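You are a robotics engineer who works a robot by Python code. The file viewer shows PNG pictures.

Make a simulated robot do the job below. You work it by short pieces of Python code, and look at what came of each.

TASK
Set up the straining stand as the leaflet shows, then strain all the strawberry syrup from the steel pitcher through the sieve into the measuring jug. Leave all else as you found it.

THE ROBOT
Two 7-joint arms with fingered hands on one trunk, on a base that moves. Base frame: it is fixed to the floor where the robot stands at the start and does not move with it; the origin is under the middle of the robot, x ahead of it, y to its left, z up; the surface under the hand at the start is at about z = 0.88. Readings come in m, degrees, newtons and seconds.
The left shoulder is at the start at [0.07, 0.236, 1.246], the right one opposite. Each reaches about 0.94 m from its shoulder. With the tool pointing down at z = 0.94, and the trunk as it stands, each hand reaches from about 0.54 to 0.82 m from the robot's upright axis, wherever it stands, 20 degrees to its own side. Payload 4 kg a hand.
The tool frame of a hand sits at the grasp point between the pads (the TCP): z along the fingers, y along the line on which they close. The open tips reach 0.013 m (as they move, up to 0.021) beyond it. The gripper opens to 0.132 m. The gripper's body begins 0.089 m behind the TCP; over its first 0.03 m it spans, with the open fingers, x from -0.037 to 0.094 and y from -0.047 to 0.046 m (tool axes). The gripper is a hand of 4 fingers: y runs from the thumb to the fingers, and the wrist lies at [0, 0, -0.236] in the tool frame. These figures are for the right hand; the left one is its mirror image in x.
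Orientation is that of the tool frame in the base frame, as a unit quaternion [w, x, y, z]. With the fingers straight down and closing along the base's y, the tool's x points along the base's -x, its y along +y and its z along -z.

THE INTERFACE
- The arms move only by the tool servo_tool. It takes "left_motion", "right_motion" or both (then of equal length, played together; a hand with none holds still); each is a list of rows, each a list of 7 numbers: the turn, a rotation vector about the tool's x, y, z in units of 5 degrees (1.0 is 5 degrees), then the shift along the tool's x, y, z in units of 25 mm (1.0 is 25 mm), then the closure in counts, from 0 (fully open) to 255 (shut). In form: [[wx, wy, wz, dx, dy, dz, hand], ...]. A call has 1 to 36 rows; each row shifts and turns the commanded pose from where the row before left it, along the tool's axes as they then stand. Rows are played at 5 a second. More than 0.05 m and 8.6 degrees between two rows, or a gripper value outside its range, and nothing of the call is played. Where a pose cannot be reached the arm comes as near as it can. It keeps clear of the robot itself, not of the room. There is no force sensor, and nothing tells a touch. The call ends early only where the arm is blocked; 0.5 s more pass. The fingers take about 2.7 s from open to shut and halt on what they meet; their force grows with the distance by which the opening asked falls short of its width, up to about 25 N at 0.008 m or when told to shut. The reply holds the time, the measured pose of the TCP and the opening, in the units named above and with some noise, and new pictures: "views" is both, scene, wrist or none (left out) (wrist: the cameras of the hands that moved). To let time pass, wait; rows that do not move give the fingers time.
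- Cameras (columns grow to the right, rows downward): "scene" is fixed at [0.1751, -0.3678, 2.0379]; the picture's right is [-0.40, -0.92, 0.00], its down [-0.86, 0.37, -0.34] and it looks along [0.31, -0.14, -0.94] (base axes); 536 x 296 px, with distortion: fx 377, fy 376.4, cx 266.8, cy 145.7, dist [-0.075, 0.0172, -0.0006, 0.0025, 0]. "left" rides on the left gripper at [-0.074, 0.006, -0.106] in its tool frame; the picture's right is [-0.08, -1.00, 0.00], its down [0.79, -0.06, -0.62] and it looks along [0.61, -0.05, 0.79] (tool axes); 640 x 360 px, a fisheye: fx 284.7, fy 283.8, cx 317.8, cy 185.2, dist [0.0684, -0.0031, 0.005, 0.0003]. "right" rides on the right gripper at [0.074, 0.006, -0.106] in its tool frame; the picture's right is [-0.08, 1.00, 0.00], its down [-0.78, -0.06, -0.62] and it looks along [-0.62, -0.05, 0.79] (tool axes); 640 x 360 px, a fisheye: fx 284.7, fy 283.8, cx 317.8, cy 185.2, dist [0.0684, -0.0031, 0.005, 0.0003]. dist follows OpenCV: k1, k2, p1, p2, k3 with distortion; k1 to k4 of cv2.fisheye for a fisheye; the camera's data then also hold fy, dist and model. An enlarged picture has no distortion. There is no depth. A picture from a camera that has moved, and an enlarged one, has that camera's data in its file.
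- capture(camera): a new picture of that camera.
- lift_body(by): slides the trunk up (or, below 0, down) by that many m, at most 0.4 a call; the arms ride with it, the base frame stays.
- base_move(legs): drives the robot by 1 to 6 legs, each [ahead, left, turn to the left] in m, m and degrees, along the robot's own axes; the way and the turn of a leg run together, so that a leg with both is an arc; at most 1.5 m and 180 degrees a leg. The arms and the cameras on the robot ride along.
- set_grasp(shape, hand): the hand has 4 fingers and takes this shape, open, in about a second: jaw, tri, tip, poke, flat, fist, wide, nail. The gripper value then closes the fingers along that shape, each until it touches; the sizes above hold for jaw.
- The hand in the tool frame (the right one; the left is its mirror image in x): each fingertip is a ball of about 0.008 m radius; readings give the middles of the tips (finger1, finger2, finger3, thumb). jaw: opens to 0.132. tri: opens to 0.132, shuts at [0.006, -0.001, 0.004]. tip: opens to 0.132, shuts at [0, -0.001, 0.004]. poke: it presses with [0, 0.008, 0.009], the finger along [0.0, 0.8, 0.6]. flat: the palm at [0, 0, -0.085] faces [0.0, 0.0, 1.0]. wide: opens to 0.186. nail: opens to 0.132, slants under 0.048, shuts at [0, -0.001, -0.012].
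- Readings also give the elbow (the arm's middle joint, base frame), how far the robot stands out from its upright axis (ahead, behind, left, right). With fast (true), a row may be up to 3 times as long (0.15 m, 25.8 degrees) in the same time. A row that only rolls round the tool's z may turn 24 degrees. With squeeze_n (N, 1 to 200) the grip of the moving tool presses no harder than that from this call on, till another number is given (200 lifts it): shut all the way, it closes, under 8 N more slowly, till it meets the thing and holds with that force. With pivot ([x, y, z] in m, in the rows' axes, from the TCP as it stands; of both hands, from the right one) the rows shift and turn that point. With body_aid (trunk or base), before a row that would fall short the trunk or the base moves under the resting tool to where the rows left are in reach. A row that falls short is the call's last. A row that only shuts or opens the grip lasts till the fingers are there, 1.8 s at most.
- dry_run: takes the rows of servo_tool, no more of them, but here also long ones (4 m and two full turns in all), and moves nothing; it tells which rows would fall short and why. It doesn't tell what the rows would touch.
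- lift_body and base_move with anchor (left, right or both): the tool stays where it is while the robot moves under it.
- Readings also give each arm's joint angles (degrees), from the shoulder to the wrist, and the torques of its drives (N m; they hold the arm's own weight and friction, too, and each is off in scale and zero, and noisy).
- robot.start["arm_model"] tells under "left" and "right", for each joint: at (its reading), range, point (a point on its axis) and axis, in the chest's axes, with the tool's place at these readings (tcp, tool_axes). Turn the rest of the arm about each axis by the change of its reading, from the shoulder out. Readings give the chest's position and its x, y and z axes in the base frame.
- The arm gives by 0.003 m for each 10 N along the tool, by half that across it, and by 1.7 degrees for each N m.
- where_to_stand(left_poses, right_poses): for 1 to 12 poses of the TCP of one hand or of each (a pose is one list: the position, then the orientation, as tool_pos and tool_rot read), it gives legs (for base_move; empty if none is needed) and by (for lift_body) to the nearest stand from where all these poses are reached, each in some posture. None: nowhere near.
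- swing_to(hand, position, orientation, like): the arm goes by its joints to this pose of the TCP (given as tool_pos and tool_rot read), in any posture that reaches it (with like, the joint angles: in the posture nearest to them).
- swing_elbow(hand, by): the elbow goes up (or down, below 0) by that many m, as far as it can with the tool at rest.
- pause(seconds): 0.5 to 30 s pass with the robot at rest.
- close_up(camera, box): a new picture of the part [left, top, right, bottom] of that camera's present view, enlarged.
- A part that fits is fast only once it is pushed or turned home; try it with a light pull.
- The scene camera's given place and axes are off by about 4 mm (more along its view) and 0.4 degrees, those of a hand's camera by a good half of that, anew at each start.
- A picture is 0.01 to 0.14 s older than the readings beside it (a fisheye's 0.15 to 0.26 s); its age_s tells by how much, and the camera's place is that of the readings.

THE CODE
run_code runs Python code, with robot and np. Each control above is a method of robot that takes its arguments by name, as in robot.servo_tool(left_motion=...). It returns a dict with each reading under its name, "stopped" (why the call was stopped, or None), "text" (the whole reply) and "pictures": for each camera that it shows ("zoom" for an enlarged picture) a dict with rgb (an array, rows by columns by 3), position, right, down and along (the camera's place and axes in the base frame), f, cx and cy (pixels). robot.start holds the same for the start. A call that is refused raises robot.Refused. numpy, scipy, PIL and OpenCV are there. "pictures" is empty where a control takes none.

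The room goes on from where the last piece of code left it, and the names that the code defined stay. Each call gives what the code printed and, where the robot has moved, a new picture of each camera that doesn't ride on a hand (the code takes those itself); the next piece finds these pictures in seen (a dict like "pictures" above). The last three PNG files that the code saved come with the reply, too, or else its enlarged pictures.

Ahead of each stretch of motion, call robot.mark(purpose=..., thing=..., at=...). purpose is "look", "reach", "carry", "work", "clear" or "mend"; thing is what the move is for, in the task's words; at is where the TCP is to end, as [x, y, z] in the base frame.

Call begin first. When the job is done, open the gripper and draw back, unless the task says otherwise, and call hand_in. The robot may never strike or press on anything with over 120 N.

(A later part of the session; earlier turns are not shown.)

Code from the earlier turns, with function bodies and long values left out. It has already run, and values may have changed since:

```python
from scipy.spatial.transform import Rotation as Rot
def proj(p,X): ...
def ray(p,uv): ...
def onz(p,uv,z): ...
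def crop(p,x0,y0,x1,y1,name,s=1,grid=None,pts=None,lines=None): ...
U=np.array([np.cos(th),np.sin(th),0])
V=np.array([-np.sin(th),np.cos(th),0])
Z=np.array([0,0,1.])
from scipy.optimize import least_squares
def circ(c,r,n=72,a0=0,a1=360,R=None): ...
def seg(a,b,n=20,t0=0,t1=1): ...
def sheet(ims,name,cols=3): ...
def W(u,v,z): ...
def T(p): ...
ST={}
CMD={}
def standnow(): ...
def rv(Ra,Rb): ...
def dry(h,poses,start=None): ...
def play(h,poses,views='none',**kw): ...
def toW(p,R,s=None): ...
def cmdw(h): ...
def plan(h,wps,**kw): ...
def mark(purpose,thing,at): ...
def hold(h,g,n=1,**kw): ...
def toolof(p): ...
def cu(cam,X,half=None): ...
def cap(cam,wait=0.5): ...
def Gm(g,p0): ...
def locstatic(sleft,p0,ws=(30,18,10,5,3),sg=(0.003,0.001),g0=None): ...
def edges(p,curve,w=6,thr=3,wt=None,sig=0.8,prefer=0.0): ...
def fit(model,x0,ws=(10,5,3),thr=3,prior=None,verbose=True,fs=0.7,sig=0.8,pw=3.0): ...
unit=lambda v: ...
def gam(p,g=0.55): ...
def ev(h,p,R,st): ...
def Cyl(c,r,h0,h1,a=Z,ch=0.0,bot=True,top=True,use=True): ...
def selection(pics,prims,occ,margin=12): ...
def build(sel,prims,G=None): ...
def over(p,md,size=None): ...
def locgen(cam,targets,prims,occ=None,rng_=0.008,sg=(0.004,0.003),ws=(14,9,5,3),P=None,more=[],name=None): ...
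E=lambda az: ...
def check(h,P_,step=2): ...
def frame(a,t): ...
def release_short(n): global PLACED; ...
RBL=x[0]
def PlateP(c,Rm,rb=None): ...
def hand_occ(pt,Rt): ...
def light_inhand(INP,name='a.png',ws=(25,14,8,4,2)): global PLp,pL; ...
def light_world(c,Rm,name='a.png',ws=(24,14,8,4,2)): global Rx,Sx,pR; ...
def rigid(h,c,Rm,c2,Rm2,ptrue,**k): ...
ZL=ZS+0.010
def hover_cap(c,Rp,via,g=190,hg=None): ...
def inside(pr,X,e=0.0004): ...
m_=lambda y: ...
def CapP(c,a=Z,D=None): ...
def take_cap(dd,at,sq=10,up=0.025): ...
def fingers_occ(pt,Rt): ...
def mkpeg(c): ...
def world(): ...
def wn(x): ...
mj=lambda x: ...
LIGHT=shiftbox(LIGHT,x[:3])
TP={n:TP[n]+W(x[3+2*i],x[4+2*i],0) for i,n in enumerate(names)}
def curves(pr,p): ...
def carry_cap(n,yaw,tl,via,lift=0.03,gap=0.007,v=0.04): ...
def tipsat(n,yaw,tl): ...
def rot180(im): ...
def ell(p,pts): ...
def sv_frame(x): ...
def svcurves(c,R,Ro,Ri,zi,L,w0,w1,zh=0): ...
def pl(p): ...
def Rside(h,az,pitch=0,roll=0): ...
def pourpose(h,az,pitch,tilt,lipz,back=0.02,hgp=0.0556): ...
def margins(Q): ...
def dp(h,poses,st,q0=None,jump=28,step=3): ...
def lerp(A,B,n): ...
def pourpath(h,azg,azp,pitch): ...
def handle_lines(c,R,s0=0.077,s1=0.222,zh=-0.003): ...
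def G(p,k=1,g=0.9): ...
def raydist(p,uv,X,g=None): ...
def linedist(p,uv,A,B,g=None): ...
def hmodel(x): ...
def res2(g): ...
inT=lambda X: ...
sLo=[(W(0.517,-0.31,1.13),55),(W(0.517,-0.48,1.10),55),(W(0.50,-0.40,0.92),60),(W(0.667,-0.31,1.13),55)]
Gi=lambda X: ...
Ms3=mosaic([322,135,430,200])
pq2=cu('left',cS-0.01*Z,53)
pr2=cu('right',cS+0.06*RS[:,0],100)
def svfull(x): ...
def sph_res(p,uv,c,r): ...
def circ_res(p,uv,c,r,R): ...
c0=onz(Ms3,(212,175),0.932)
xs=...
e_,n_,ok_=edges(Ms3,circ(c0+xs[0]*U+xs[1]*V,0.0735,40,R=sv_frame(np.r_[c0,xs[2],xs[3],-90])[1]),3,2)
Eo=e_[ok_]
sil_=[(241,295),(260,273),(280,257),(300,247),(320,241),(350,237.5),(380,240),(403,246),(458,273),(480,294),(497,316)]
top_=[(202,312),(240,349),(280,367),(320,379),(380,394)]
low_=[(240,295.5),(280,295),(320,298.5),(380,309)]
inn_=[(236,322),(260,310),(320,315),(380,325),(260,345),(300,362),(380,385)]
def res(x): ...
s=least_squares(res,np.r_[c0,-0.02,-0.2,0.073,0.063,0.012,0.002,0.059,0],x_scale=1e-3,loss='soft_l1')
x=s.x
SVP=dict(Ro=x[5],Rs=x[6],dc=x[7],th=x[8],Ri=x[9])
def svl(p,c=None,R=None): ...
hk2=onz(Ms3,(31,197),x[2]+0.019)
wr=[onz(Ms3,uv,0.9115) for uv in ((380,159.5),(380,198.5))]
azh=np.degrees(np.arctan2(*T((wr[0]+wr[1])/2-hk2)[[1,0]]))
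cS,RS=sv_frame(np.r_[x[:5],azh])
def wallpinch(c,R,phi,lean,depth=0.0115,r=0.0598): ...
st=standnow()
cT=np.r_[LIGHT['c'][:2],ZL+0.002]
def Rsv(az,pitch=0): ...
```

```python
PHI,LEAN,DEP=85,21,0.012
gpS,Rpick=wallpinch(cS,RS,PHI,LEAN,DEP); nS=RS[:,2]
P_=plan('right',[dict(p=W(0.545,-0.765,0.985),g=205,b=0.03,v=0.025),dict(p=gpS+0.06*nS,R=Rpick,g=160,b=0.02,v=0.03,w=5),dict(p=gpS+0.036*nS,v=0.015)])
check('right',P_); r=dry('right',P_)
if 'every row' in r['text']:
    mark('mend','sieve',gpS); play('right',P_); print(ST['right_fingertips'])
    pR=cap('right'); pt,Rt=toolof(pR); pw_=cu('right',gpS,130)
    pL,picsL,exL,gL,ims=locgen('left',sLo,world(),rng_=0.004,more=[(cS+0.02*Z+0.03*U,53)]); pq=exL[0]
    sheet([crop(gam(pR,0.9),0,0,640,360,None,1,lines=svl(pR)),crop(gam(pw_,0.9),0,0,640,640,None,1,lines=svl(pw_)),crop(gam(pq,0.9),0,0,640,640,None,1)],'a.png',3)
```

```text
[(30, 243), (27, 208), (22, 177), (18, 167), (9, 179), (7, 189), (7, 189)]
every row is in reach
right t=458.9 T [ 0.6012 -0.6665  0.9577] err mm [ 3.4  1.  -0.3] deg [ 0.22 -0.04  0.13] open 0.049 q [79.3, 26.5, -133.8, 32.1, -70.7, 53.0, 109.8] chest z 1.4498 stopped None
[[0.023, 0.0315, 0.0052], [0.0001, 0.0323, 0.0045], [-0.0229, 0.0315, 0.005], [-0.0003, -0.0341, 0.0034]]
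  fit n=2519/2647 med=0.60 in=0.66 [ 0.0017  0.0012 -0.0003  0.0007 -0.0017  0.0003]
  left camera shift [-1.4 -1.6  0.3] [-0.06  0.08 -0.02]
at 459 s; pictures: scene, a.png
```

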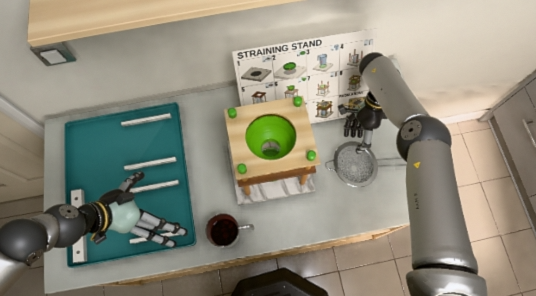

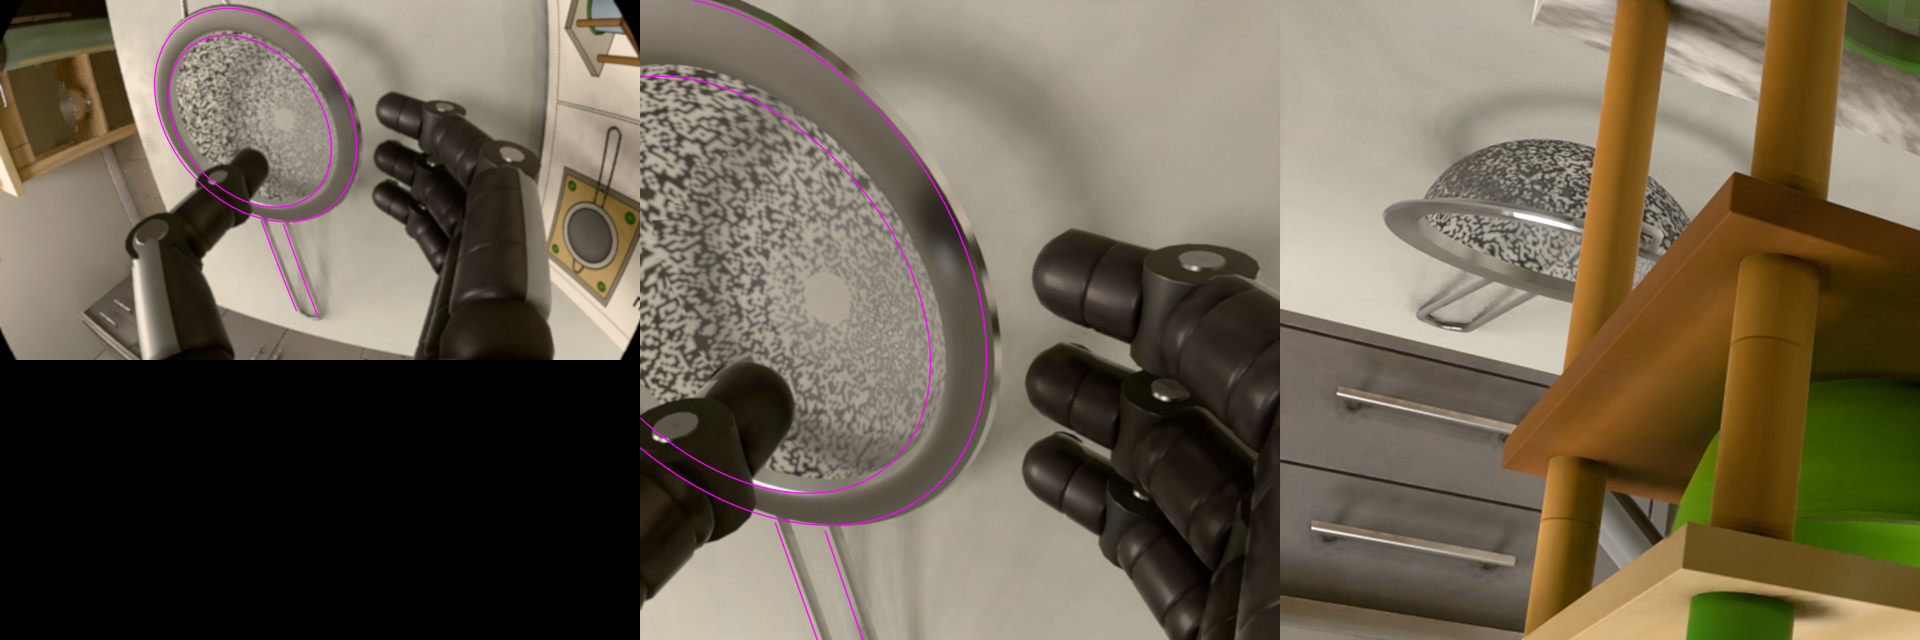

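```python
def svfit(pics,c,R,sg=(0.004,0.03),ws=(16,9,5,3),wires=False,occ=None,Ro=0.0733):
    def pose_(x): return c+x[:3],Rot.from_rotvec(R@np.r_[x[3],x[4],x[5]]).as_matrix()@R
    masks=[]
    for p in pics:
        cv=circ(c,Ro,120,R=R); ok=np.ones(len(cv),bool)
        if occ is not None:
            for A,B,rr in occ:
                for t in np.linspace(0,1,8):
                    X=A+(B-A)*t; d=cv-p['position']; L=np.linalg.norm(d,axis=1); d=d/L[:,None]; w=X-p['position']; s_=d@w
                    ok&=~((np.linalg.norm(w-d*s_[:,None],axis=1)<rr)&(s_<L+0.005))
        masks.append([np.arange(i0,i1) for i0,i1 in runs(ok) if i1-i0>3])
    def model(x):
        cc,RR=pose_(x); cv=circ(cc-0.0008*RR[:,2],Ro,120,R=RR)
        return [(p,cv[m]) for p,ms in zip(pics,masks) for m in ms]
    x=fit(model,np.zeros(6),ws,thr=1.5,prior=lambda x:np.r_[x[:3]/sg[0],x[3:5]/sg[1],x[5]/0.01]); return pose_(x)+(model(x),)
def runs(ok):
    d=np.diff(np.r_[0,ok.astype(int),0]); return list(zip(np.nonzero(d==1)[0],np.nonzero(d==-1)[0]))
def rocc(pt,Rt):
    out=[]
    for k,t in enumerate(np.array(ST['right_fingertips'])):
        if k<3: pts=[t,t+[0,0.022,-0.017],t+[0,0.036,-0.045],[t[0],0.035,-0.10]]
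        else: pts=[t,t+[0,-0.014,-0.022],t+[0,-0.04,-0.046],[0,-0.045,-0.10]]
        out+=[(pt+Rt@np.array(a),pt+Rt@np.array(b),0.015) for a,b in zip(pts[:-1],pts[1:])]
    return out
pw1=cu('right',cS,125); 
c1,R1,md=svfit([pR,pw_,pw1],cS,RS,occ=rocc(pt,Rt))
print('seen shift',(T(c1-cS)*1000).round(1),np.degrees(T(RS@rv(RS,R1))).round(1))
g1,Rg1=wallpinch(c1,R1,PHI,LEAN,DEP); print('to go',(T(g1-pt)*1000).round(1),'in sieve axes',((g1-pt)@R1*1000).round(1),np.degrees(rv(Rt,Rg1)).round(1))
sheet([over(pw_,md),over(pw1,md)],'a.png',2)
```

```text
fit n=232/312 med=0.50 in=0.78 [ 0.0034  0.0002  0.0024  0.019   0.0118 -0.    ]
seen shift [3.3 0.9 2.4] [ 0.6 -1.1 -0.2]
to go [ -0.2   6.  -34.5] in sieve axes [  1.1  -0.8 -35. ] [-1.   0.7 -0.1]
at 459 s; pictures: a.png
```

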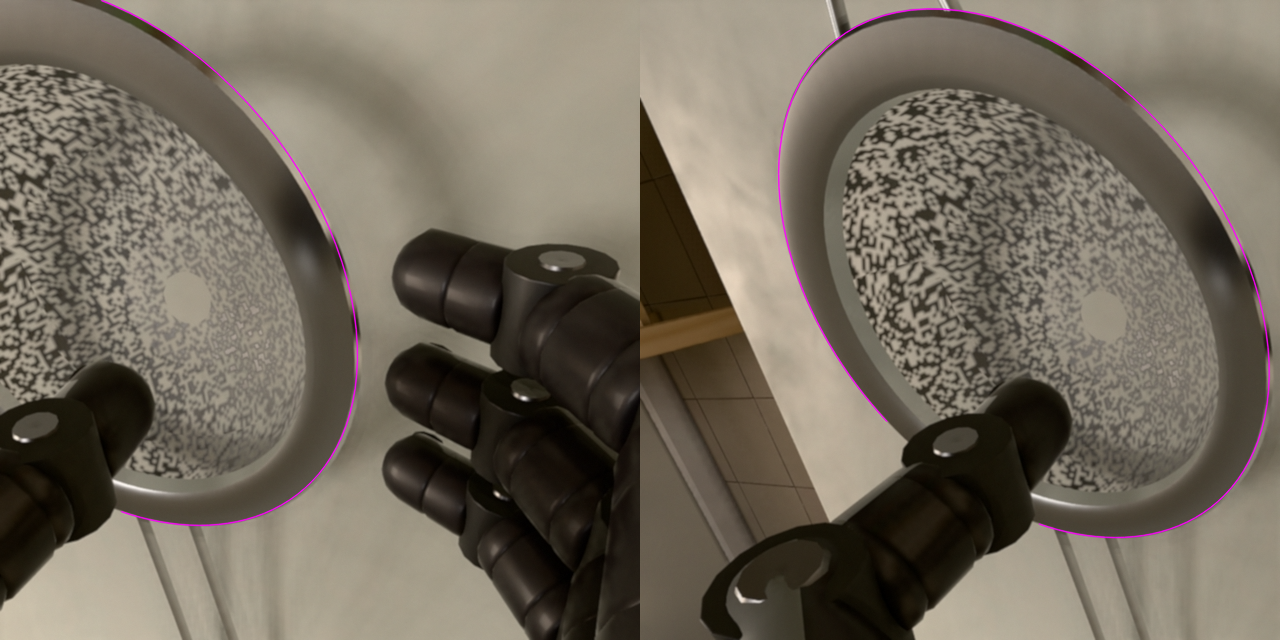

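```python
d_=g1-pt+Rt@np.array([-0.002,-0.001,0])-0.0008*R1[:,2]
play('right',plan('right',[dict(d=d_,v=0.012)]))
pR=cap('right'); pt,Rt=toolof(pR); pw_=cu('right',pt,130); pw1=cu('right',cS,160)
c2,R2,md=svfit([pR,pw_,pw1],c1,R1,occ=rocc(pt,Rt))
g2,Rg2=wallpinch(c2,R2,PHI,LEAN,DEP); print('to go in sieve axes',((g2-pt)@R2*1000).round(1),'tool axes',((g2-pt)@Rt*1000).round(1),np.degrees(rv(Rt,Rg2)).round(1))
for t in ST['right_fingertips']:
    w=(pt+Rt@np.array(t)-c2)@R2; print('r',np.hypot(*w[:2]).round(4),'depth',-w[2].round(4))
sheet([over(pw_,md),over(pw1,md)],'a.png',2)
```

```text
right t=460.8 T [ 0.5969 -0.6643  0.9227] err mm [ 0.6 -1.2 -0.1] deg [ 0.11 -0.11 -0.02] open 0.0495 q [74.4, 23.1, -137.9, 26.3, -64.7, 57.7, 113.0] chest z 1.4498 stopped None
  fit n=246/318 med=0.25 in=0.96 [-0.002   0.0001 -0.0019  0.0051  0.0168  0.    ]
to go in sieve axes [-0.9  0.1  0.8] tool axes [ 0.8 -0.3 -0.8] [-1.2  1.6 -0.5]
r 0.0925 depth 0.0268
r 0.0895 depth 0.0254
r 0.0934 depth 0.0243
r 0.0284 depth -0.0007
at 461 s; pictures: scene, a.png
```

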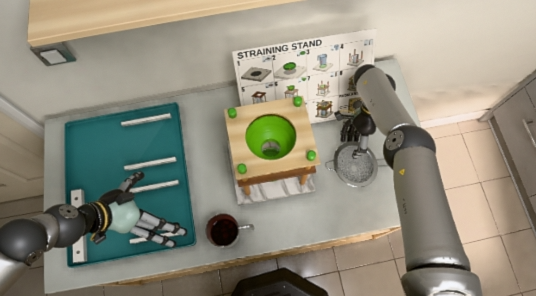

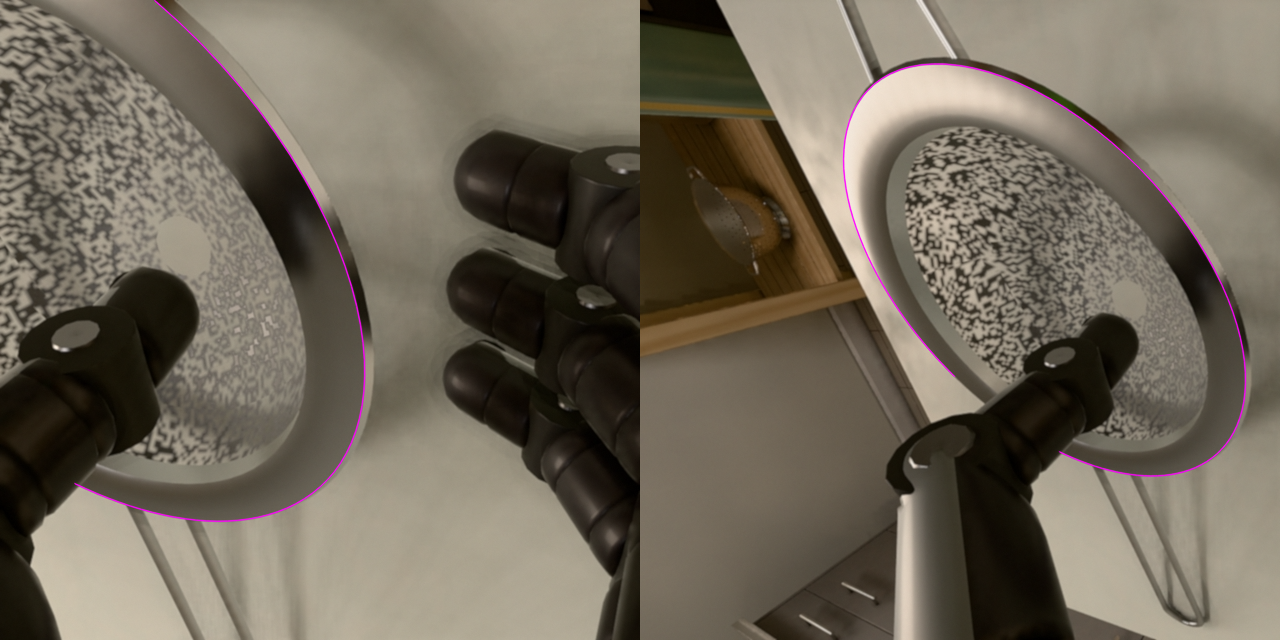

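```python
p,R=CMD['right']; p1=p-0.0008*nS
play('right',[(p1,R,190),(p1,R,215),(p1,R,255)],squeeze_n=18); hold('right',255,2)
print(ST['right_fingertips'])
def svlook(c,R,name='a.png',sg=(0.005,0.06),ws=(24,14,8,5,3)):
    global pR,pt,Rt,SVH
    pR=cap('right'); pt,Rt=toolof(pR); pa=cu('right',pt,130); pb=cu('right',c,160)
    c2,R2,md=svfit([pR,pa,pb],c,R,occ=rocc(pt,Rt),sg=sg,ws=ws); SVH=(Rt.T@(c2-pt),Rt.T@R2)
    for t in ST['right_fingertips']:
        w=(pt+Rt@np.array(t)-c2)@R2; print(' r',np.hypot(*w[:2]).round(4),'depth',-w[2].round(4),end=';')
    print('\n lean to the sieve',np.degrees(np.arcsin(-Rt[:,1]@R2[:,2])).round(1),'roll',np.degrees(np.arcsin(Rt[:,0]@R2[:,2])).round(1),'sieve normal',T(R2[:,2]).round(3))
    sheet([over(pa,md),crop(pb,0,0,640,640,None,1,lines=svl(pb,c2,R2))],name,2); return c2,R2
c3,R3=svlook(c2,R2)
```

```text
right t=464.4 T [ 0.5981 -0.6627  0.9229] err mm [1.8 0.4 0.9] deg [ 0.15 -0.28  0.11] open 0.0001 q [74.3, 22.9, -137.8, 26.2, -64.5, 57.7, 113.1] chest z 1.4498 stopped None
right t=464.9 T [ 0.598  -0.6627  0.9229] err mm [1.7 0.4 0.9] deg [ 0.15 -0.28  0.11] open 0.0001 q [74.3, 22.9, -137.8, 26.2, -64.5, 57.6, 113.1] chest z 1.4498 stopped None
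[[0.023, 0.0055, 0.0041], [0.0001, 0.0075, 0.005], [-0.0232, 0.0049, 0.004], [-0.0007, -0.0074, 0.0029]]
  fit n=215/294 med=0.20 in=0.96 [ 0.003  -0.0018  0.0003 -0.031   0.0008 -0.    ]
 r 0.0646 depth 0.0148; r 0.0624 depth 0.0157; r 0.0651 depth 0.0133; r 0.0492 depth 0.0086;
 lean to the sieve 20.3 roll -1.5 sieve normal [ 0.006 -0.219  0.976]
at 465 s; pictures: scene, a.png
```

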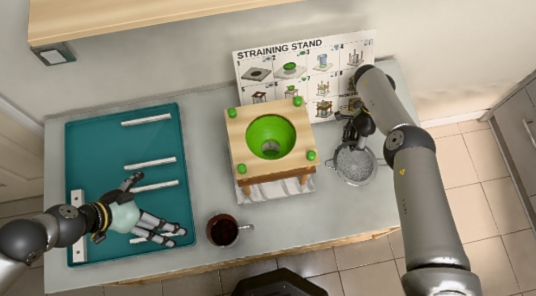

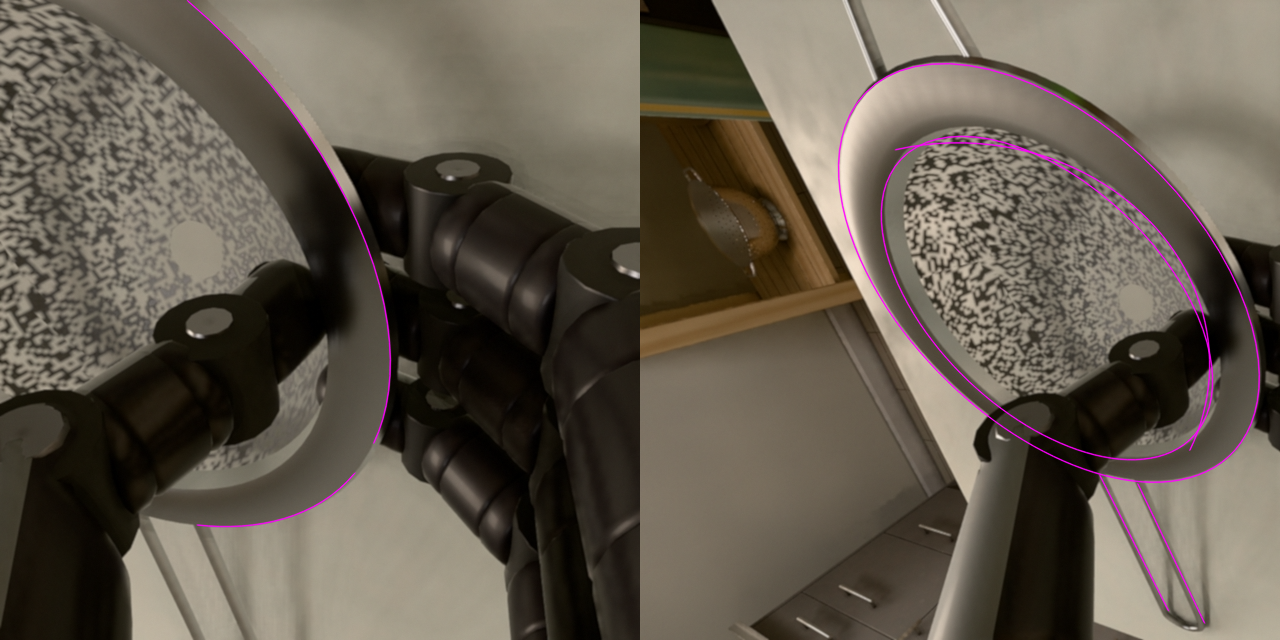

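```python
mark('carry','sieve',wallpinch(cT+0.015*Z,Rsv(90),PHI,LEAN,DEP)[0])
play('right',plan('right',[dict(d=0.022*Z-0.003*U,v=0.006)]))
print(ST['right_fingertips'])
pR=cap('right'); pt,Rt=toolof(pR)
pL,picsL,exL,gL,ims=locgen('left',sLo,world(),rng_=0.004,more=[(cS+0.02*Z+0.0*U,53)]); pq=exL[0]
cp_,Rp_=pt+Rt@SVH[0],Rt@SVH[1]
sheet([crop(gam(pR,0.9),0,0,640,360,None,1.5,lines=svl(pR,cp_,Rp_)),crop(gam(pq,0.9),0,0,640,640,None,1,lines=svl(pq,cp_,Rp_))],'a.png',2)
```

```text
right t=466.6 T [ 0.5953 -0.6641  0.9448] err mm [ 2.  -1.   0.8] deg [ 0.15 -0.28  0.11] open 0.0001 q [77.5, 26.9, -130.6, 32.1, -70.8, 50.1, 109.6] chest z 1.4498 stopped None
[[0.023, 0.0041, 0.0038], [0.0001, 0.0075, 0.005], [-0.0232, 0.0049, 0.004], [-0.0007, -0.0074, 0.0029]]
  fit n=2518/2643 med=0.61 in=0.66 [ 0.0003  0.0007  0.0005  0.0013 -0.0034  0.0004]
  left camera shift [-0.1 -0.8 -0.5] [-0.11  0.17 -0.02]
at 467 s; pictures: scene, a.png
```

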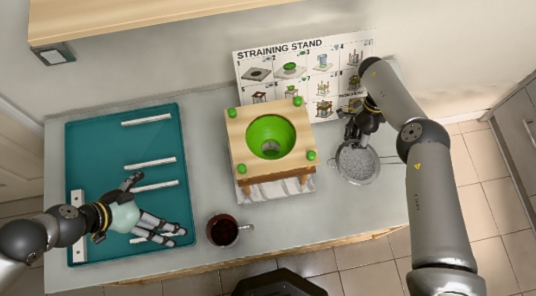

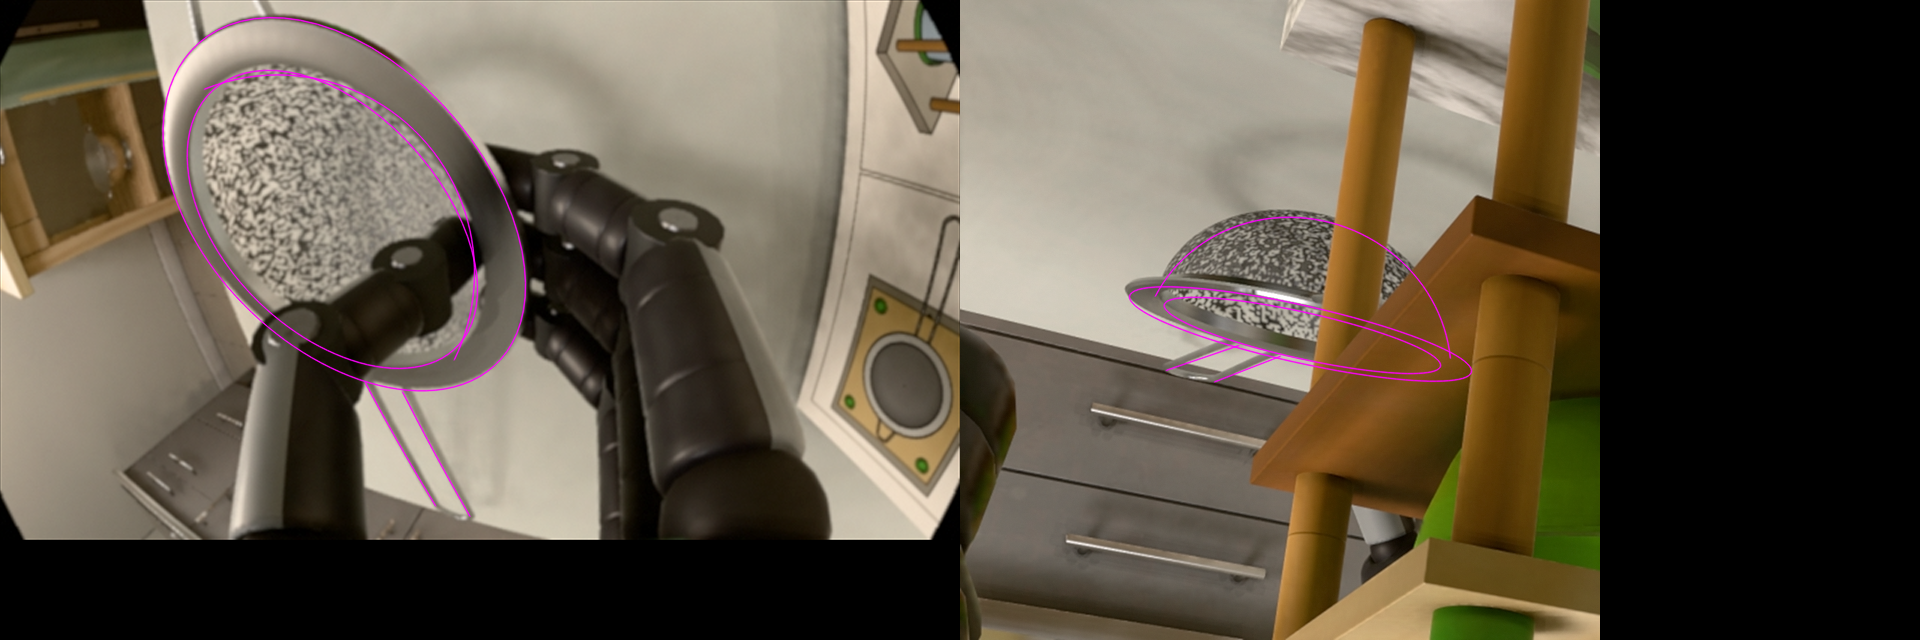

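```python
c4,R4=svlook(cp_,Rp_,sg=(0.003,0.03),ws=(10,6,3))
def tool4(c,R): Rt_=R@SVH[1].T; return c-Rt_@SVH[0],Rt_
def Rsvp(az,pitch=0,roll=0):
    """handle along az; pitch>0: handle end down; roll>0: the pinched side up"""
    return np.stack([E(az),E(az+90),Z],1)@Rot.from_euler('yx',[pitch,roll],degrees=True).as_matrix()
def hand_spheres(h,tips):
    s=1 if h=='right' else -1; out=[]
    for k,t in enumerate(np.array(tips)):
        w=abs(t[1]); f=np.clip((w-0.008)/0.066,0,1)
        if k<3: pts=[t,t+[0,0.022-0.017*f,-0.017-0.009*f],np.array([t[0],0.045+0.025*f,-0.045-0.007*f]),np.array([t[0],0.035,-0.10])]
        else: pts=[t,t+[0,-0.014+0.014*f,-0.022-0.004*f],np.array([0,-0.05-0.022*f,-0.046-0.01*f]),np.array([0,-0.04,-0.10])]
        for a,b in zip(pts[:-1],pts[1:]): out+=[(np.array(a)+(np.array(b)-a)*u,0.0105 if a is pts[0] else 0.013) for u in (0,0.33,0.66,1)]
    out+=[(np.array([0,0,z]),0.048) for z in (-0.125,-0.16,-0.2)]+[(np.array([0,0,-0.236]),0.06),(np.array([s*0.074,0.006,-0.112]),0.026),(np.array([s*0.05,0.006,-0.125]),0.02)]
    return np.array([o[0] for o in out]),np.array([o[1] for o in out])
def boxd(Xt,lo,hi): return np.linalg.norm(np.maximum(np.maximum(np.array(lo)-Xt,Xt-np.array(hi)),0),axis=1)
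TM=np.stack([U,V,Z],0)
def envgap(X,r):
    Xt=X@TM.T; d={}
    d['stand']=(boxd(Xt,(0.48,-0.512,0.88),(0.705,-0.28,ZL))-r).min()
    d['caps']=min((np.sqrt(np.maximum(np.linalg.norm(Xt[:,:2]-T(q)[:2],axis=1)-0.011,0)**2+np.maximum(Xt[:,2]-1.178,0)**2)-r).min() for q in TP.values())
    a=np.array([0.713,0.885]); b=np.array([0.86,1.147]); w=Xt[:,[0,2]]-a; t=np.clip(w@(b-a)/((b-a)@(b-a)),0,1); dd=np.linalg.norm(w-t[:,None]*(b-a),axis=1)
    d['leaflet']=(np.hypot(dd,np.maximum(np.maximum(-0.758-Xt[:,1],Xt[:,1]+0.337),0))-r).min()
    d['table']=(boxd(Xt,(0.328,-0.96,0.5),(0.92,0.33,0.88))-r).min(); d['shelf']=(boxd(Xt,(0.69,-2,1.51),(0.92,0.01,1.53))-r).min()
    return d
SVpts=np.vstack([circ([0,0,0],0.073,24),circ([0,0,-0.025],0.053,12),circ([0,0,-0.045],0.03,8),[[0,0,-0.052],[-0.099,0,0]],seg([0.073,0.013,0],[0.236,0.013,0],8),seg([0.073,-0.013,0],[0.236,-0.013,0],8)])
def report(h,P_,obj=None,step=3,tips=None):
    C,r=hand_spheres(h,tips or ST[h+'_fingertips']); mn={}
    for i,q in enumerate(P_):
        p,R=toW(q[0],q[1])
        for nm,X,rr in (('hand',p+C@R.T,r),)+((('obj',p+obj@R.T,0.002),) if obj is not None else ()):
            for k,v in envgap(X,rr).items():
                if v<mn.get((nm,k),(9,))[0]: mn[(nm,k)]=(v,i)
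    print({'%s-%s'%k:(int(v*1000),i) for k,(v,i) in mn.items()})
wps=[(W(0.505,-0.68,1.025),Rsvp(-72,6)),(W(0.465,-0.705,1.125),Rsvp(-25,2)),(W(0.46,-0.665,1.225),Rsvp(22,0)),(W(0.525,-0.53,1.252),Rsvp(64,0)),(np.r_[cT[:2],1.245],Rsvp(90,0,2)),(np.r_[cT[:2],1.212],Rsvp(90,0,4))]
wl=[dict(zip(('p','R'),tool4(*w)),b=b,v=v,w=6) for w,b,v in zip(wps,(0.04,0.05,0.06,0.06,0.018,0),(0.025,0.032,0.035,0.035,0.032,0.015))]
P_=plan('right',wl); print(len(P_)); check('right',P_,3); r=dry('right',P_); report('right',P_,SVH[0]+SVpts@SVH[1].T)
```

```text
fit n=184/255 med=0.48 in=0.85 [ 0.001  -0.0002 -0.0002 -0.0104  0.0052  0.0001]
 r 0.0626 depth 0.0133; r 0.0615 depth 0.0149; r 0.0643 depth 0.0124; r 0.0482 depth 0.0079;
 lean to the sieve 19.6 roll -1.8 sieve normal [ 0.014 -0.225  0.974]
35
[(13, 188), (13, 145), (9, 122), (8, 111), (6, 125), (7, 158), (1, 201), (6, 221), (5, 227), (8, 216), (17, 185), (21, 167), (21, 167)]
every row is in reach
{'hand-stand': (37, 34), 'hand-caps': (42, 34), 'hand-leaflet': (86, 0), 'hand-table': (50, 0), 'hand-shelf': (169, 11), 'obj-stand': (4, 34), 'obj-caps': (23, 27), 'obj-leaflet': (126, 0), 'obj-table': (28, 0), 'obj-shelf': (263, 27)}
at 467 s; pictures: scene, a.png
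```

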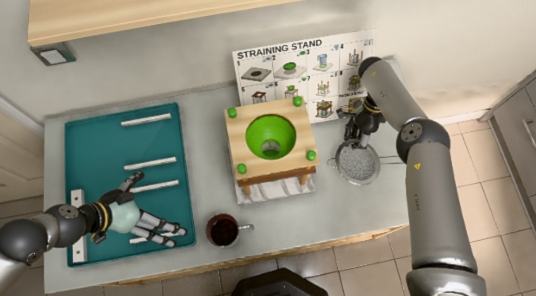

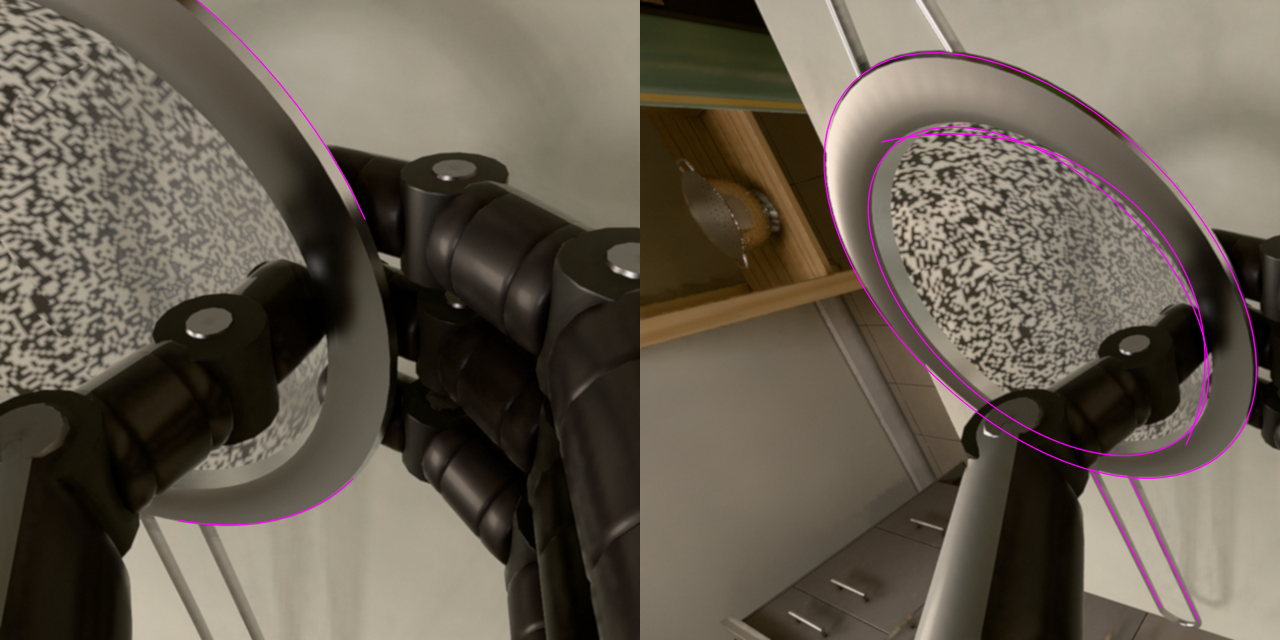

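```python
for roll,uu in ((12,0.48),(16,0.48),(12,0.50)):
    wps=[(W(0.515,-0.68,1.025),Rsvp(-72,8,roll*0.6)),(W(uu,-0.705,1.125),Rsvp(-25,4,roll)),(W(uu,-0.665,1.225),Rsvp(22,0,roll)),(W(0.535,-0.53,1.252),Rsvp(64,0,roll*0.7)),(np.r_[cT[:2],1.245],Rsvp(90,0,5)),(np.r_[cT[:2],1.214],Rsvp(90,0,5))]
    wl=[dict(zip(('p','R'),tool4(*w)),b=b,v=v,w=6) for w,b,v in zip(wps,(0.04,0.05,0.06,0.06,0.018,0),(0.025,0.032,0.035,0.035,0.032,0.015))]
    P_=plan('right',wl); print(roll,uu,len(P_)); check('right',P_,3); report('right',P_,SVH[0]+SVpts@SVH[1].T)
```

```text
12 0.48 35
[(14, 187), (16, 149), (13, 113), (12, 101), (9, 111), (6, 138), (5, 165), (7, 178), (13, 182), (14, 179), (21, 164), (22, 161), (22, 163)]
{'hand-stand': (40, 34), 'hand-caps': (44, 34), 'hand-leaflet': (86, 0), 'hand-table': (50, 0), 'hand-shelf': (151, 13), 'obj-stand': (6, 34), 'obj-caps': (25, 28), 'obj-leaflet': (120, 13), 'obj-table': (27, 0), 'obj-shelf': (262, 26)}
16 0.48 35
[(14, 186), (17, 148), (16, 113), (11, 106), (11, 116), (5, 139), (8, 161), (7, 170), (13, 172), (16, 170), (19, 160), (22, 161), (22, 163)]
{'hand-stand': (40, 34), 'hand-caps': (44, 34), 'hand-leaflet': (86, 0), 'hand-table': (50, 0), 'hand-shelf': (152, 13), 'obj-stand': (6, 34), 'obj-caps': (24, 28), 'obj-leaflet': (120, 13), 'obj-table': (26, 0), 'obj-shelf': (261, 26)}
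12 0.5 35
[(14, 187), (16, 149), (14, 110), (12, 93), (10, 97), (8, 121), (8, 147), (8, 163), (12, 175), (14, 178), (21, 164), (22, 161), (22, 163)]
{'hand-stand': (40, 34), 'hand-caps': (44, 34), 'hand-leaflet': (86, 0), 'hand-table': (50, 0), 'hand-shelf': (136, 14), 'obj-stand': (6, 34), 'obj-caps': (26, 28), 'obj-leaflet': (103, 13), 'obj-table': (27, 0), 'obj-shelf': (261, 26)}
at 467 s; pictures: none, as the robot has not moved
```

```python
r=dry('right',P_)
if 'every row' in r['text']:
    play('right',P_); print(ST['right_fingertips'])
    pR=cap('right'); pt,Rt=toolof(pR); cp_,Rp_=pt+Rt@SVH[0],Rt@SVH[1]
    c5,R5=svlook(cp_,Rp_,name='b.png',sg=(0.003,0.03),ws=(14,8,5,3))
    pL,picsL,exL,gL,ims=locgen('left',sLo,world(),rng_=0.004,more=[(cT+0.03*Z,90)]); pq=exL[0]
    sheet([crop(gam(pR,0.9),0,0,640,360,None,1.5,lines=svl(pR,c5,R5)+[circ(np.r_[cT[:2],ZL],RBL)]),crop(gam(pq,0.9),0,0,640,640,None,1,lines=svl(pq,c5,R5)+[circ(np.r_[cT[:2],ZL],RBL)])],'a.png',2)
```

```text
every row is in reach
right t=474.6 T [ 0.5375 -0.3885  1.2131] err mm [0.9 1.3 1.9] deg [ 0.08  0.08 -0.03] open 0.0001 q [124.9, 23.5, -119.9, 119.5, -63.8, 6.0, 12.7] chest z 1.4529 stopped None
[[0.023, 0.0041, 0.0038], [0.0001, 0.0075, 0.005], [-0.0232, 0.0049, 0.004], [-0.0007, -0.0074, 0.0029]]
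  fit n=190/252 med=0.21 in=0.93 [-0.0002 -0.0004  0.0004  0.0051  0.0058 -0.0001]
 r 0.0622 depth 0.0141; r 0.0614 depth 0.0155; r 0.0643 depth 0.0128; r 0.0481 depth 0.0084;
 lean to the sieve 19.9 roll -2.1 sieve normal [0.095 0.006 0.996]
  fit n=2506/2657 med=0.65 in=0.65 [-0.0002  0.0012  0.0012  0.0006 -0.0027 -0.0003]
  left camera shift [ 0.5 -1.2 -1.2] [-0.06  0.14  0.01]
at 475 s; pictures: scene, b.png, a.png
```

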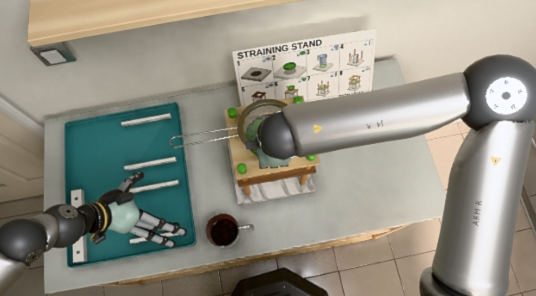

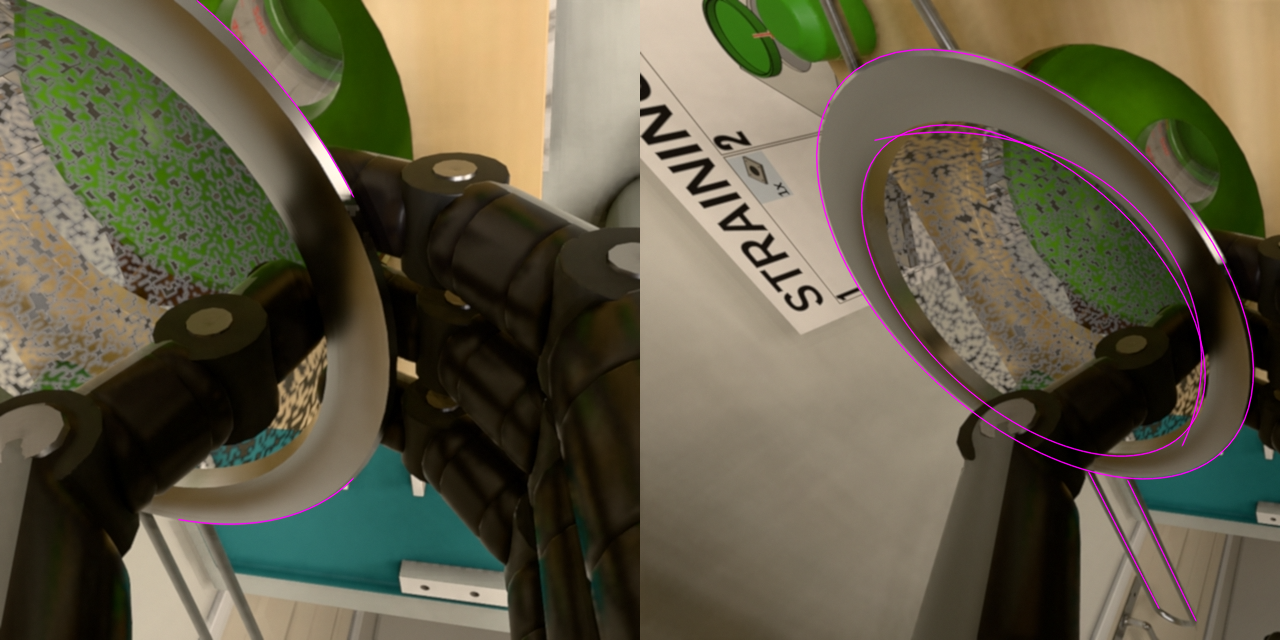

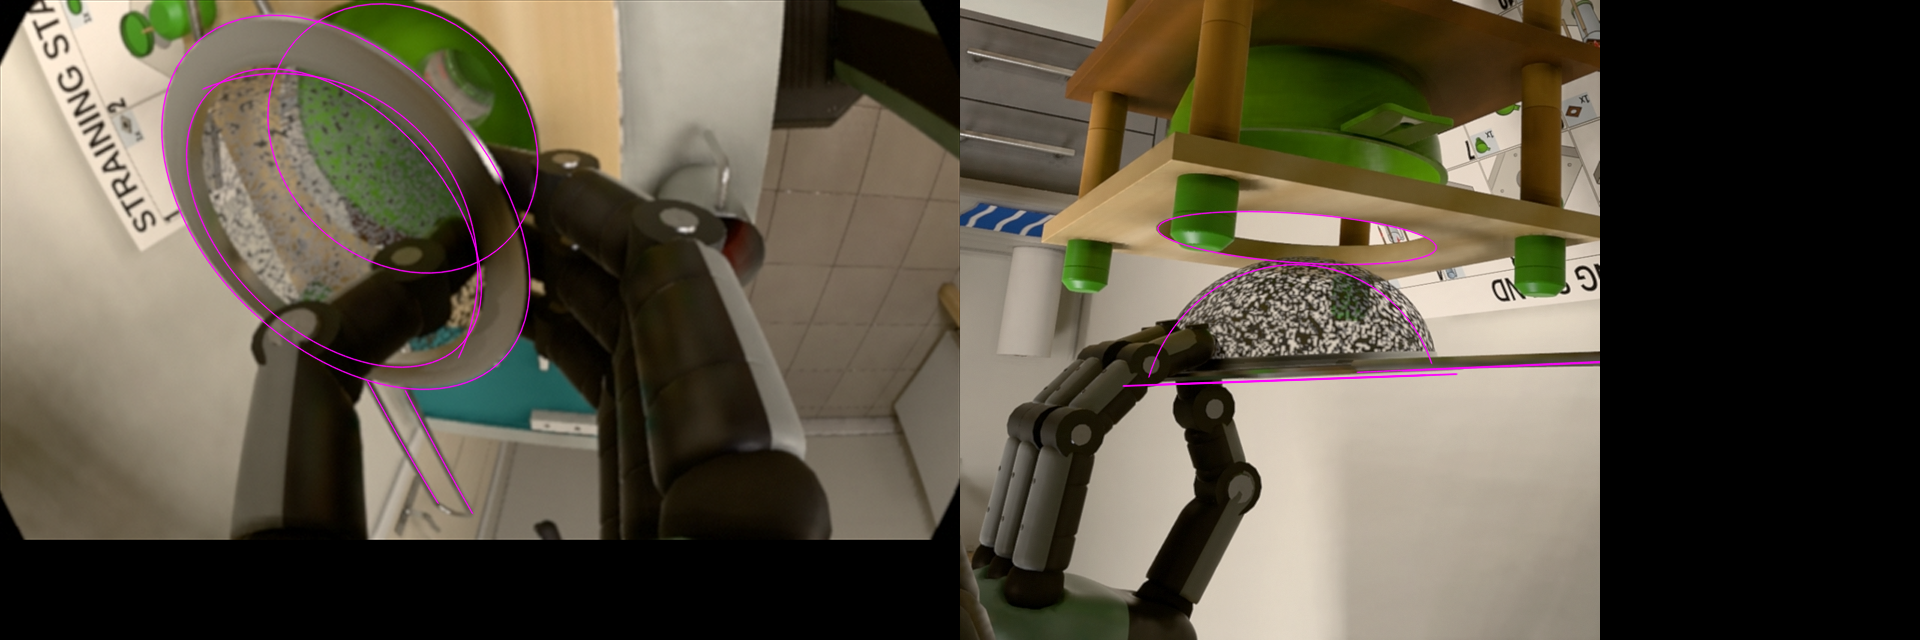

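```python
def hole_loc(c,R):
    """shift of the right camera from the visible part of the hole's edge and the plate's near edge"""
    pa=cu('right',np.r_[cT[:2],ZL]+0.05*E(215),110); Wd=world()
    occ=[Cyl(c-0.002*R[:,2],0.076,0,0.003,R[:,2],use=False),Cyl(c-0.05*R[:,2],0.045,0,0.05,R[:,2],use=False)]+[Cyl(A,rr,0,np.linalg.norm(B-A),unit(B-A),use=False) for A,B,rr in rocc(pt,Rt)]
    sl=build(selection([pa,pR],Wd,Wd+occ),Wd); g=locstatic(sl,pR['position'].copy(),ws=(12,7,4,3),sg=(0.003,0.003)); 
    return g,over(pa,[(m[0],Gm(g,pR['position'])(m[1])) for m in sl])
g,im=hole_loc(c5,R5); ctrue=c5-(Gm(g,pR['position'])(c5[None])[0]-c5)
print('shift',(T(g[:3])*1000).round(1),'centre - hole',(T(ctrue-cT)*1000).round(1),'handle az',np.degrees(np.arctan2(*T(R5[:,0])[[1,0]])).round(1))
sheet([im],'a.png')
```

```text
fit n=129/144 med=0.64 in=0.57 [-0.0017 -0.0017  0.0006 -0.0001  0.0005  0.0001]
shift [-1.3 -2.   0.6] centre - hole [ 2.5  5.6 60.5] handle az 89.9
at 475 s; pictures: a.png
```

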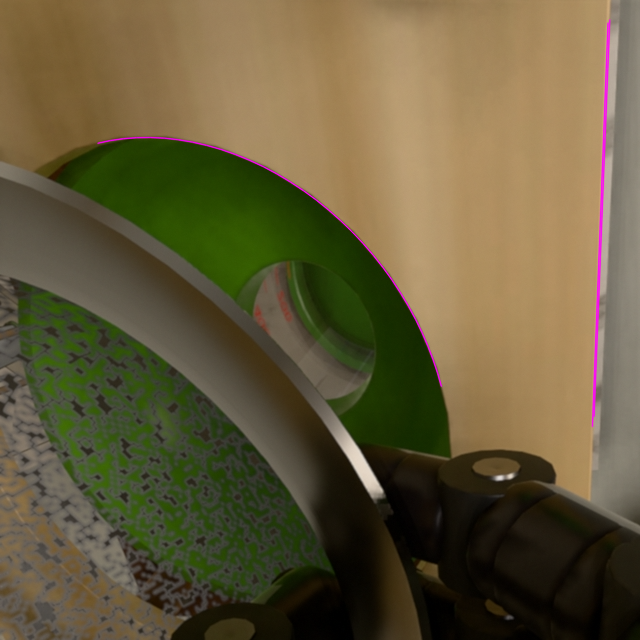

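```python
def sv_move(ctrue,cmodel,Rm,ctarget,Rtarget):
    Rr=Rtarget@Rm.T; p,R=cmdw('right'); return dict(p=p+(ctarget-ctrue)+(Rr@(pt-cmodel)-(pt-cmodel)),R=Rr@R)
ct=cT+W(0.0025,0.0045,0.059)
w1=sv_move(ct,c5,R5,cT+W(0.001,0,0.045),Rsvp(90,0,7)); w2=sv_move(ct,c5,R5,cT+W(0.001,0,0.016),Rsvp(90,0,8.5))
play('right',plan('right',[dict(w1,v=0.01,b=0.006),dict(w2,v=0.008)]))
pR=cap('right'); pt,Rt=toolof(pR); cp_,Rp_=pt+Rt@SVH[0],Rt@SVH[1]
c5,R5=svlook(cp_,Rp_,name='b.png',sg=(0.003,0.03),ws=(10,6,3))
pL,picsL,exL,gL,ims=locgen('left',sLo,world(),rng_=0.004,more=[(cT+0.005*Z,75),(cT-0.06*U,53)]); pq=exL[0]
print('model centre - hole',(T(c5-cT)*1000).round(1))
sheet([rot180(crop(gam(p,0.9),0,0,640,640,None,1.5,lines=ls)) for p,ls in ((exL[0],[circ(c5,0.073,R=R5),circ(np.r_[cT[:2],ZL],RBL)]),(exL[1],None))],'a.png',2)
```

```text
right t=476.5 T [ 0.5354 -0.3935  1.1713] err mm [0.4 0.7 0. ] deg [-0.27 -0.22  0.05] open 0.0001 q [120.0, 23.8, -121.9, 117.7, -62.0, 3.8, 10.6] chest z 1.4529 stopped None
  fit n=189/255 med=0.22 in=0.95 [-0.0001 -0.0003 -0.0001  0.0008  0.0078 -0.0001]
 r 0.0626 depth 0.0145; r 0.0614 depth 0.0154; r 0.0648 depth 0.0132; r 0.0481 depth 0.0083;
 lean to the sieve 19.9 roll -2.6 sieve normal [0.145 0.011 0.989]
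  fit n=2380/2658 med=0.66 in=0.64 [-0.0005  0.0015  0.0013  0.0002 -0.003   0.0001]
  left camera shift [ 0.9 -1.4 -1.3] [-0.05  0.16 -0.  ]
model centre - hole [-0.4 -2.3 17.9]
at 476 s; pictures: scene, b.png, a.png
```

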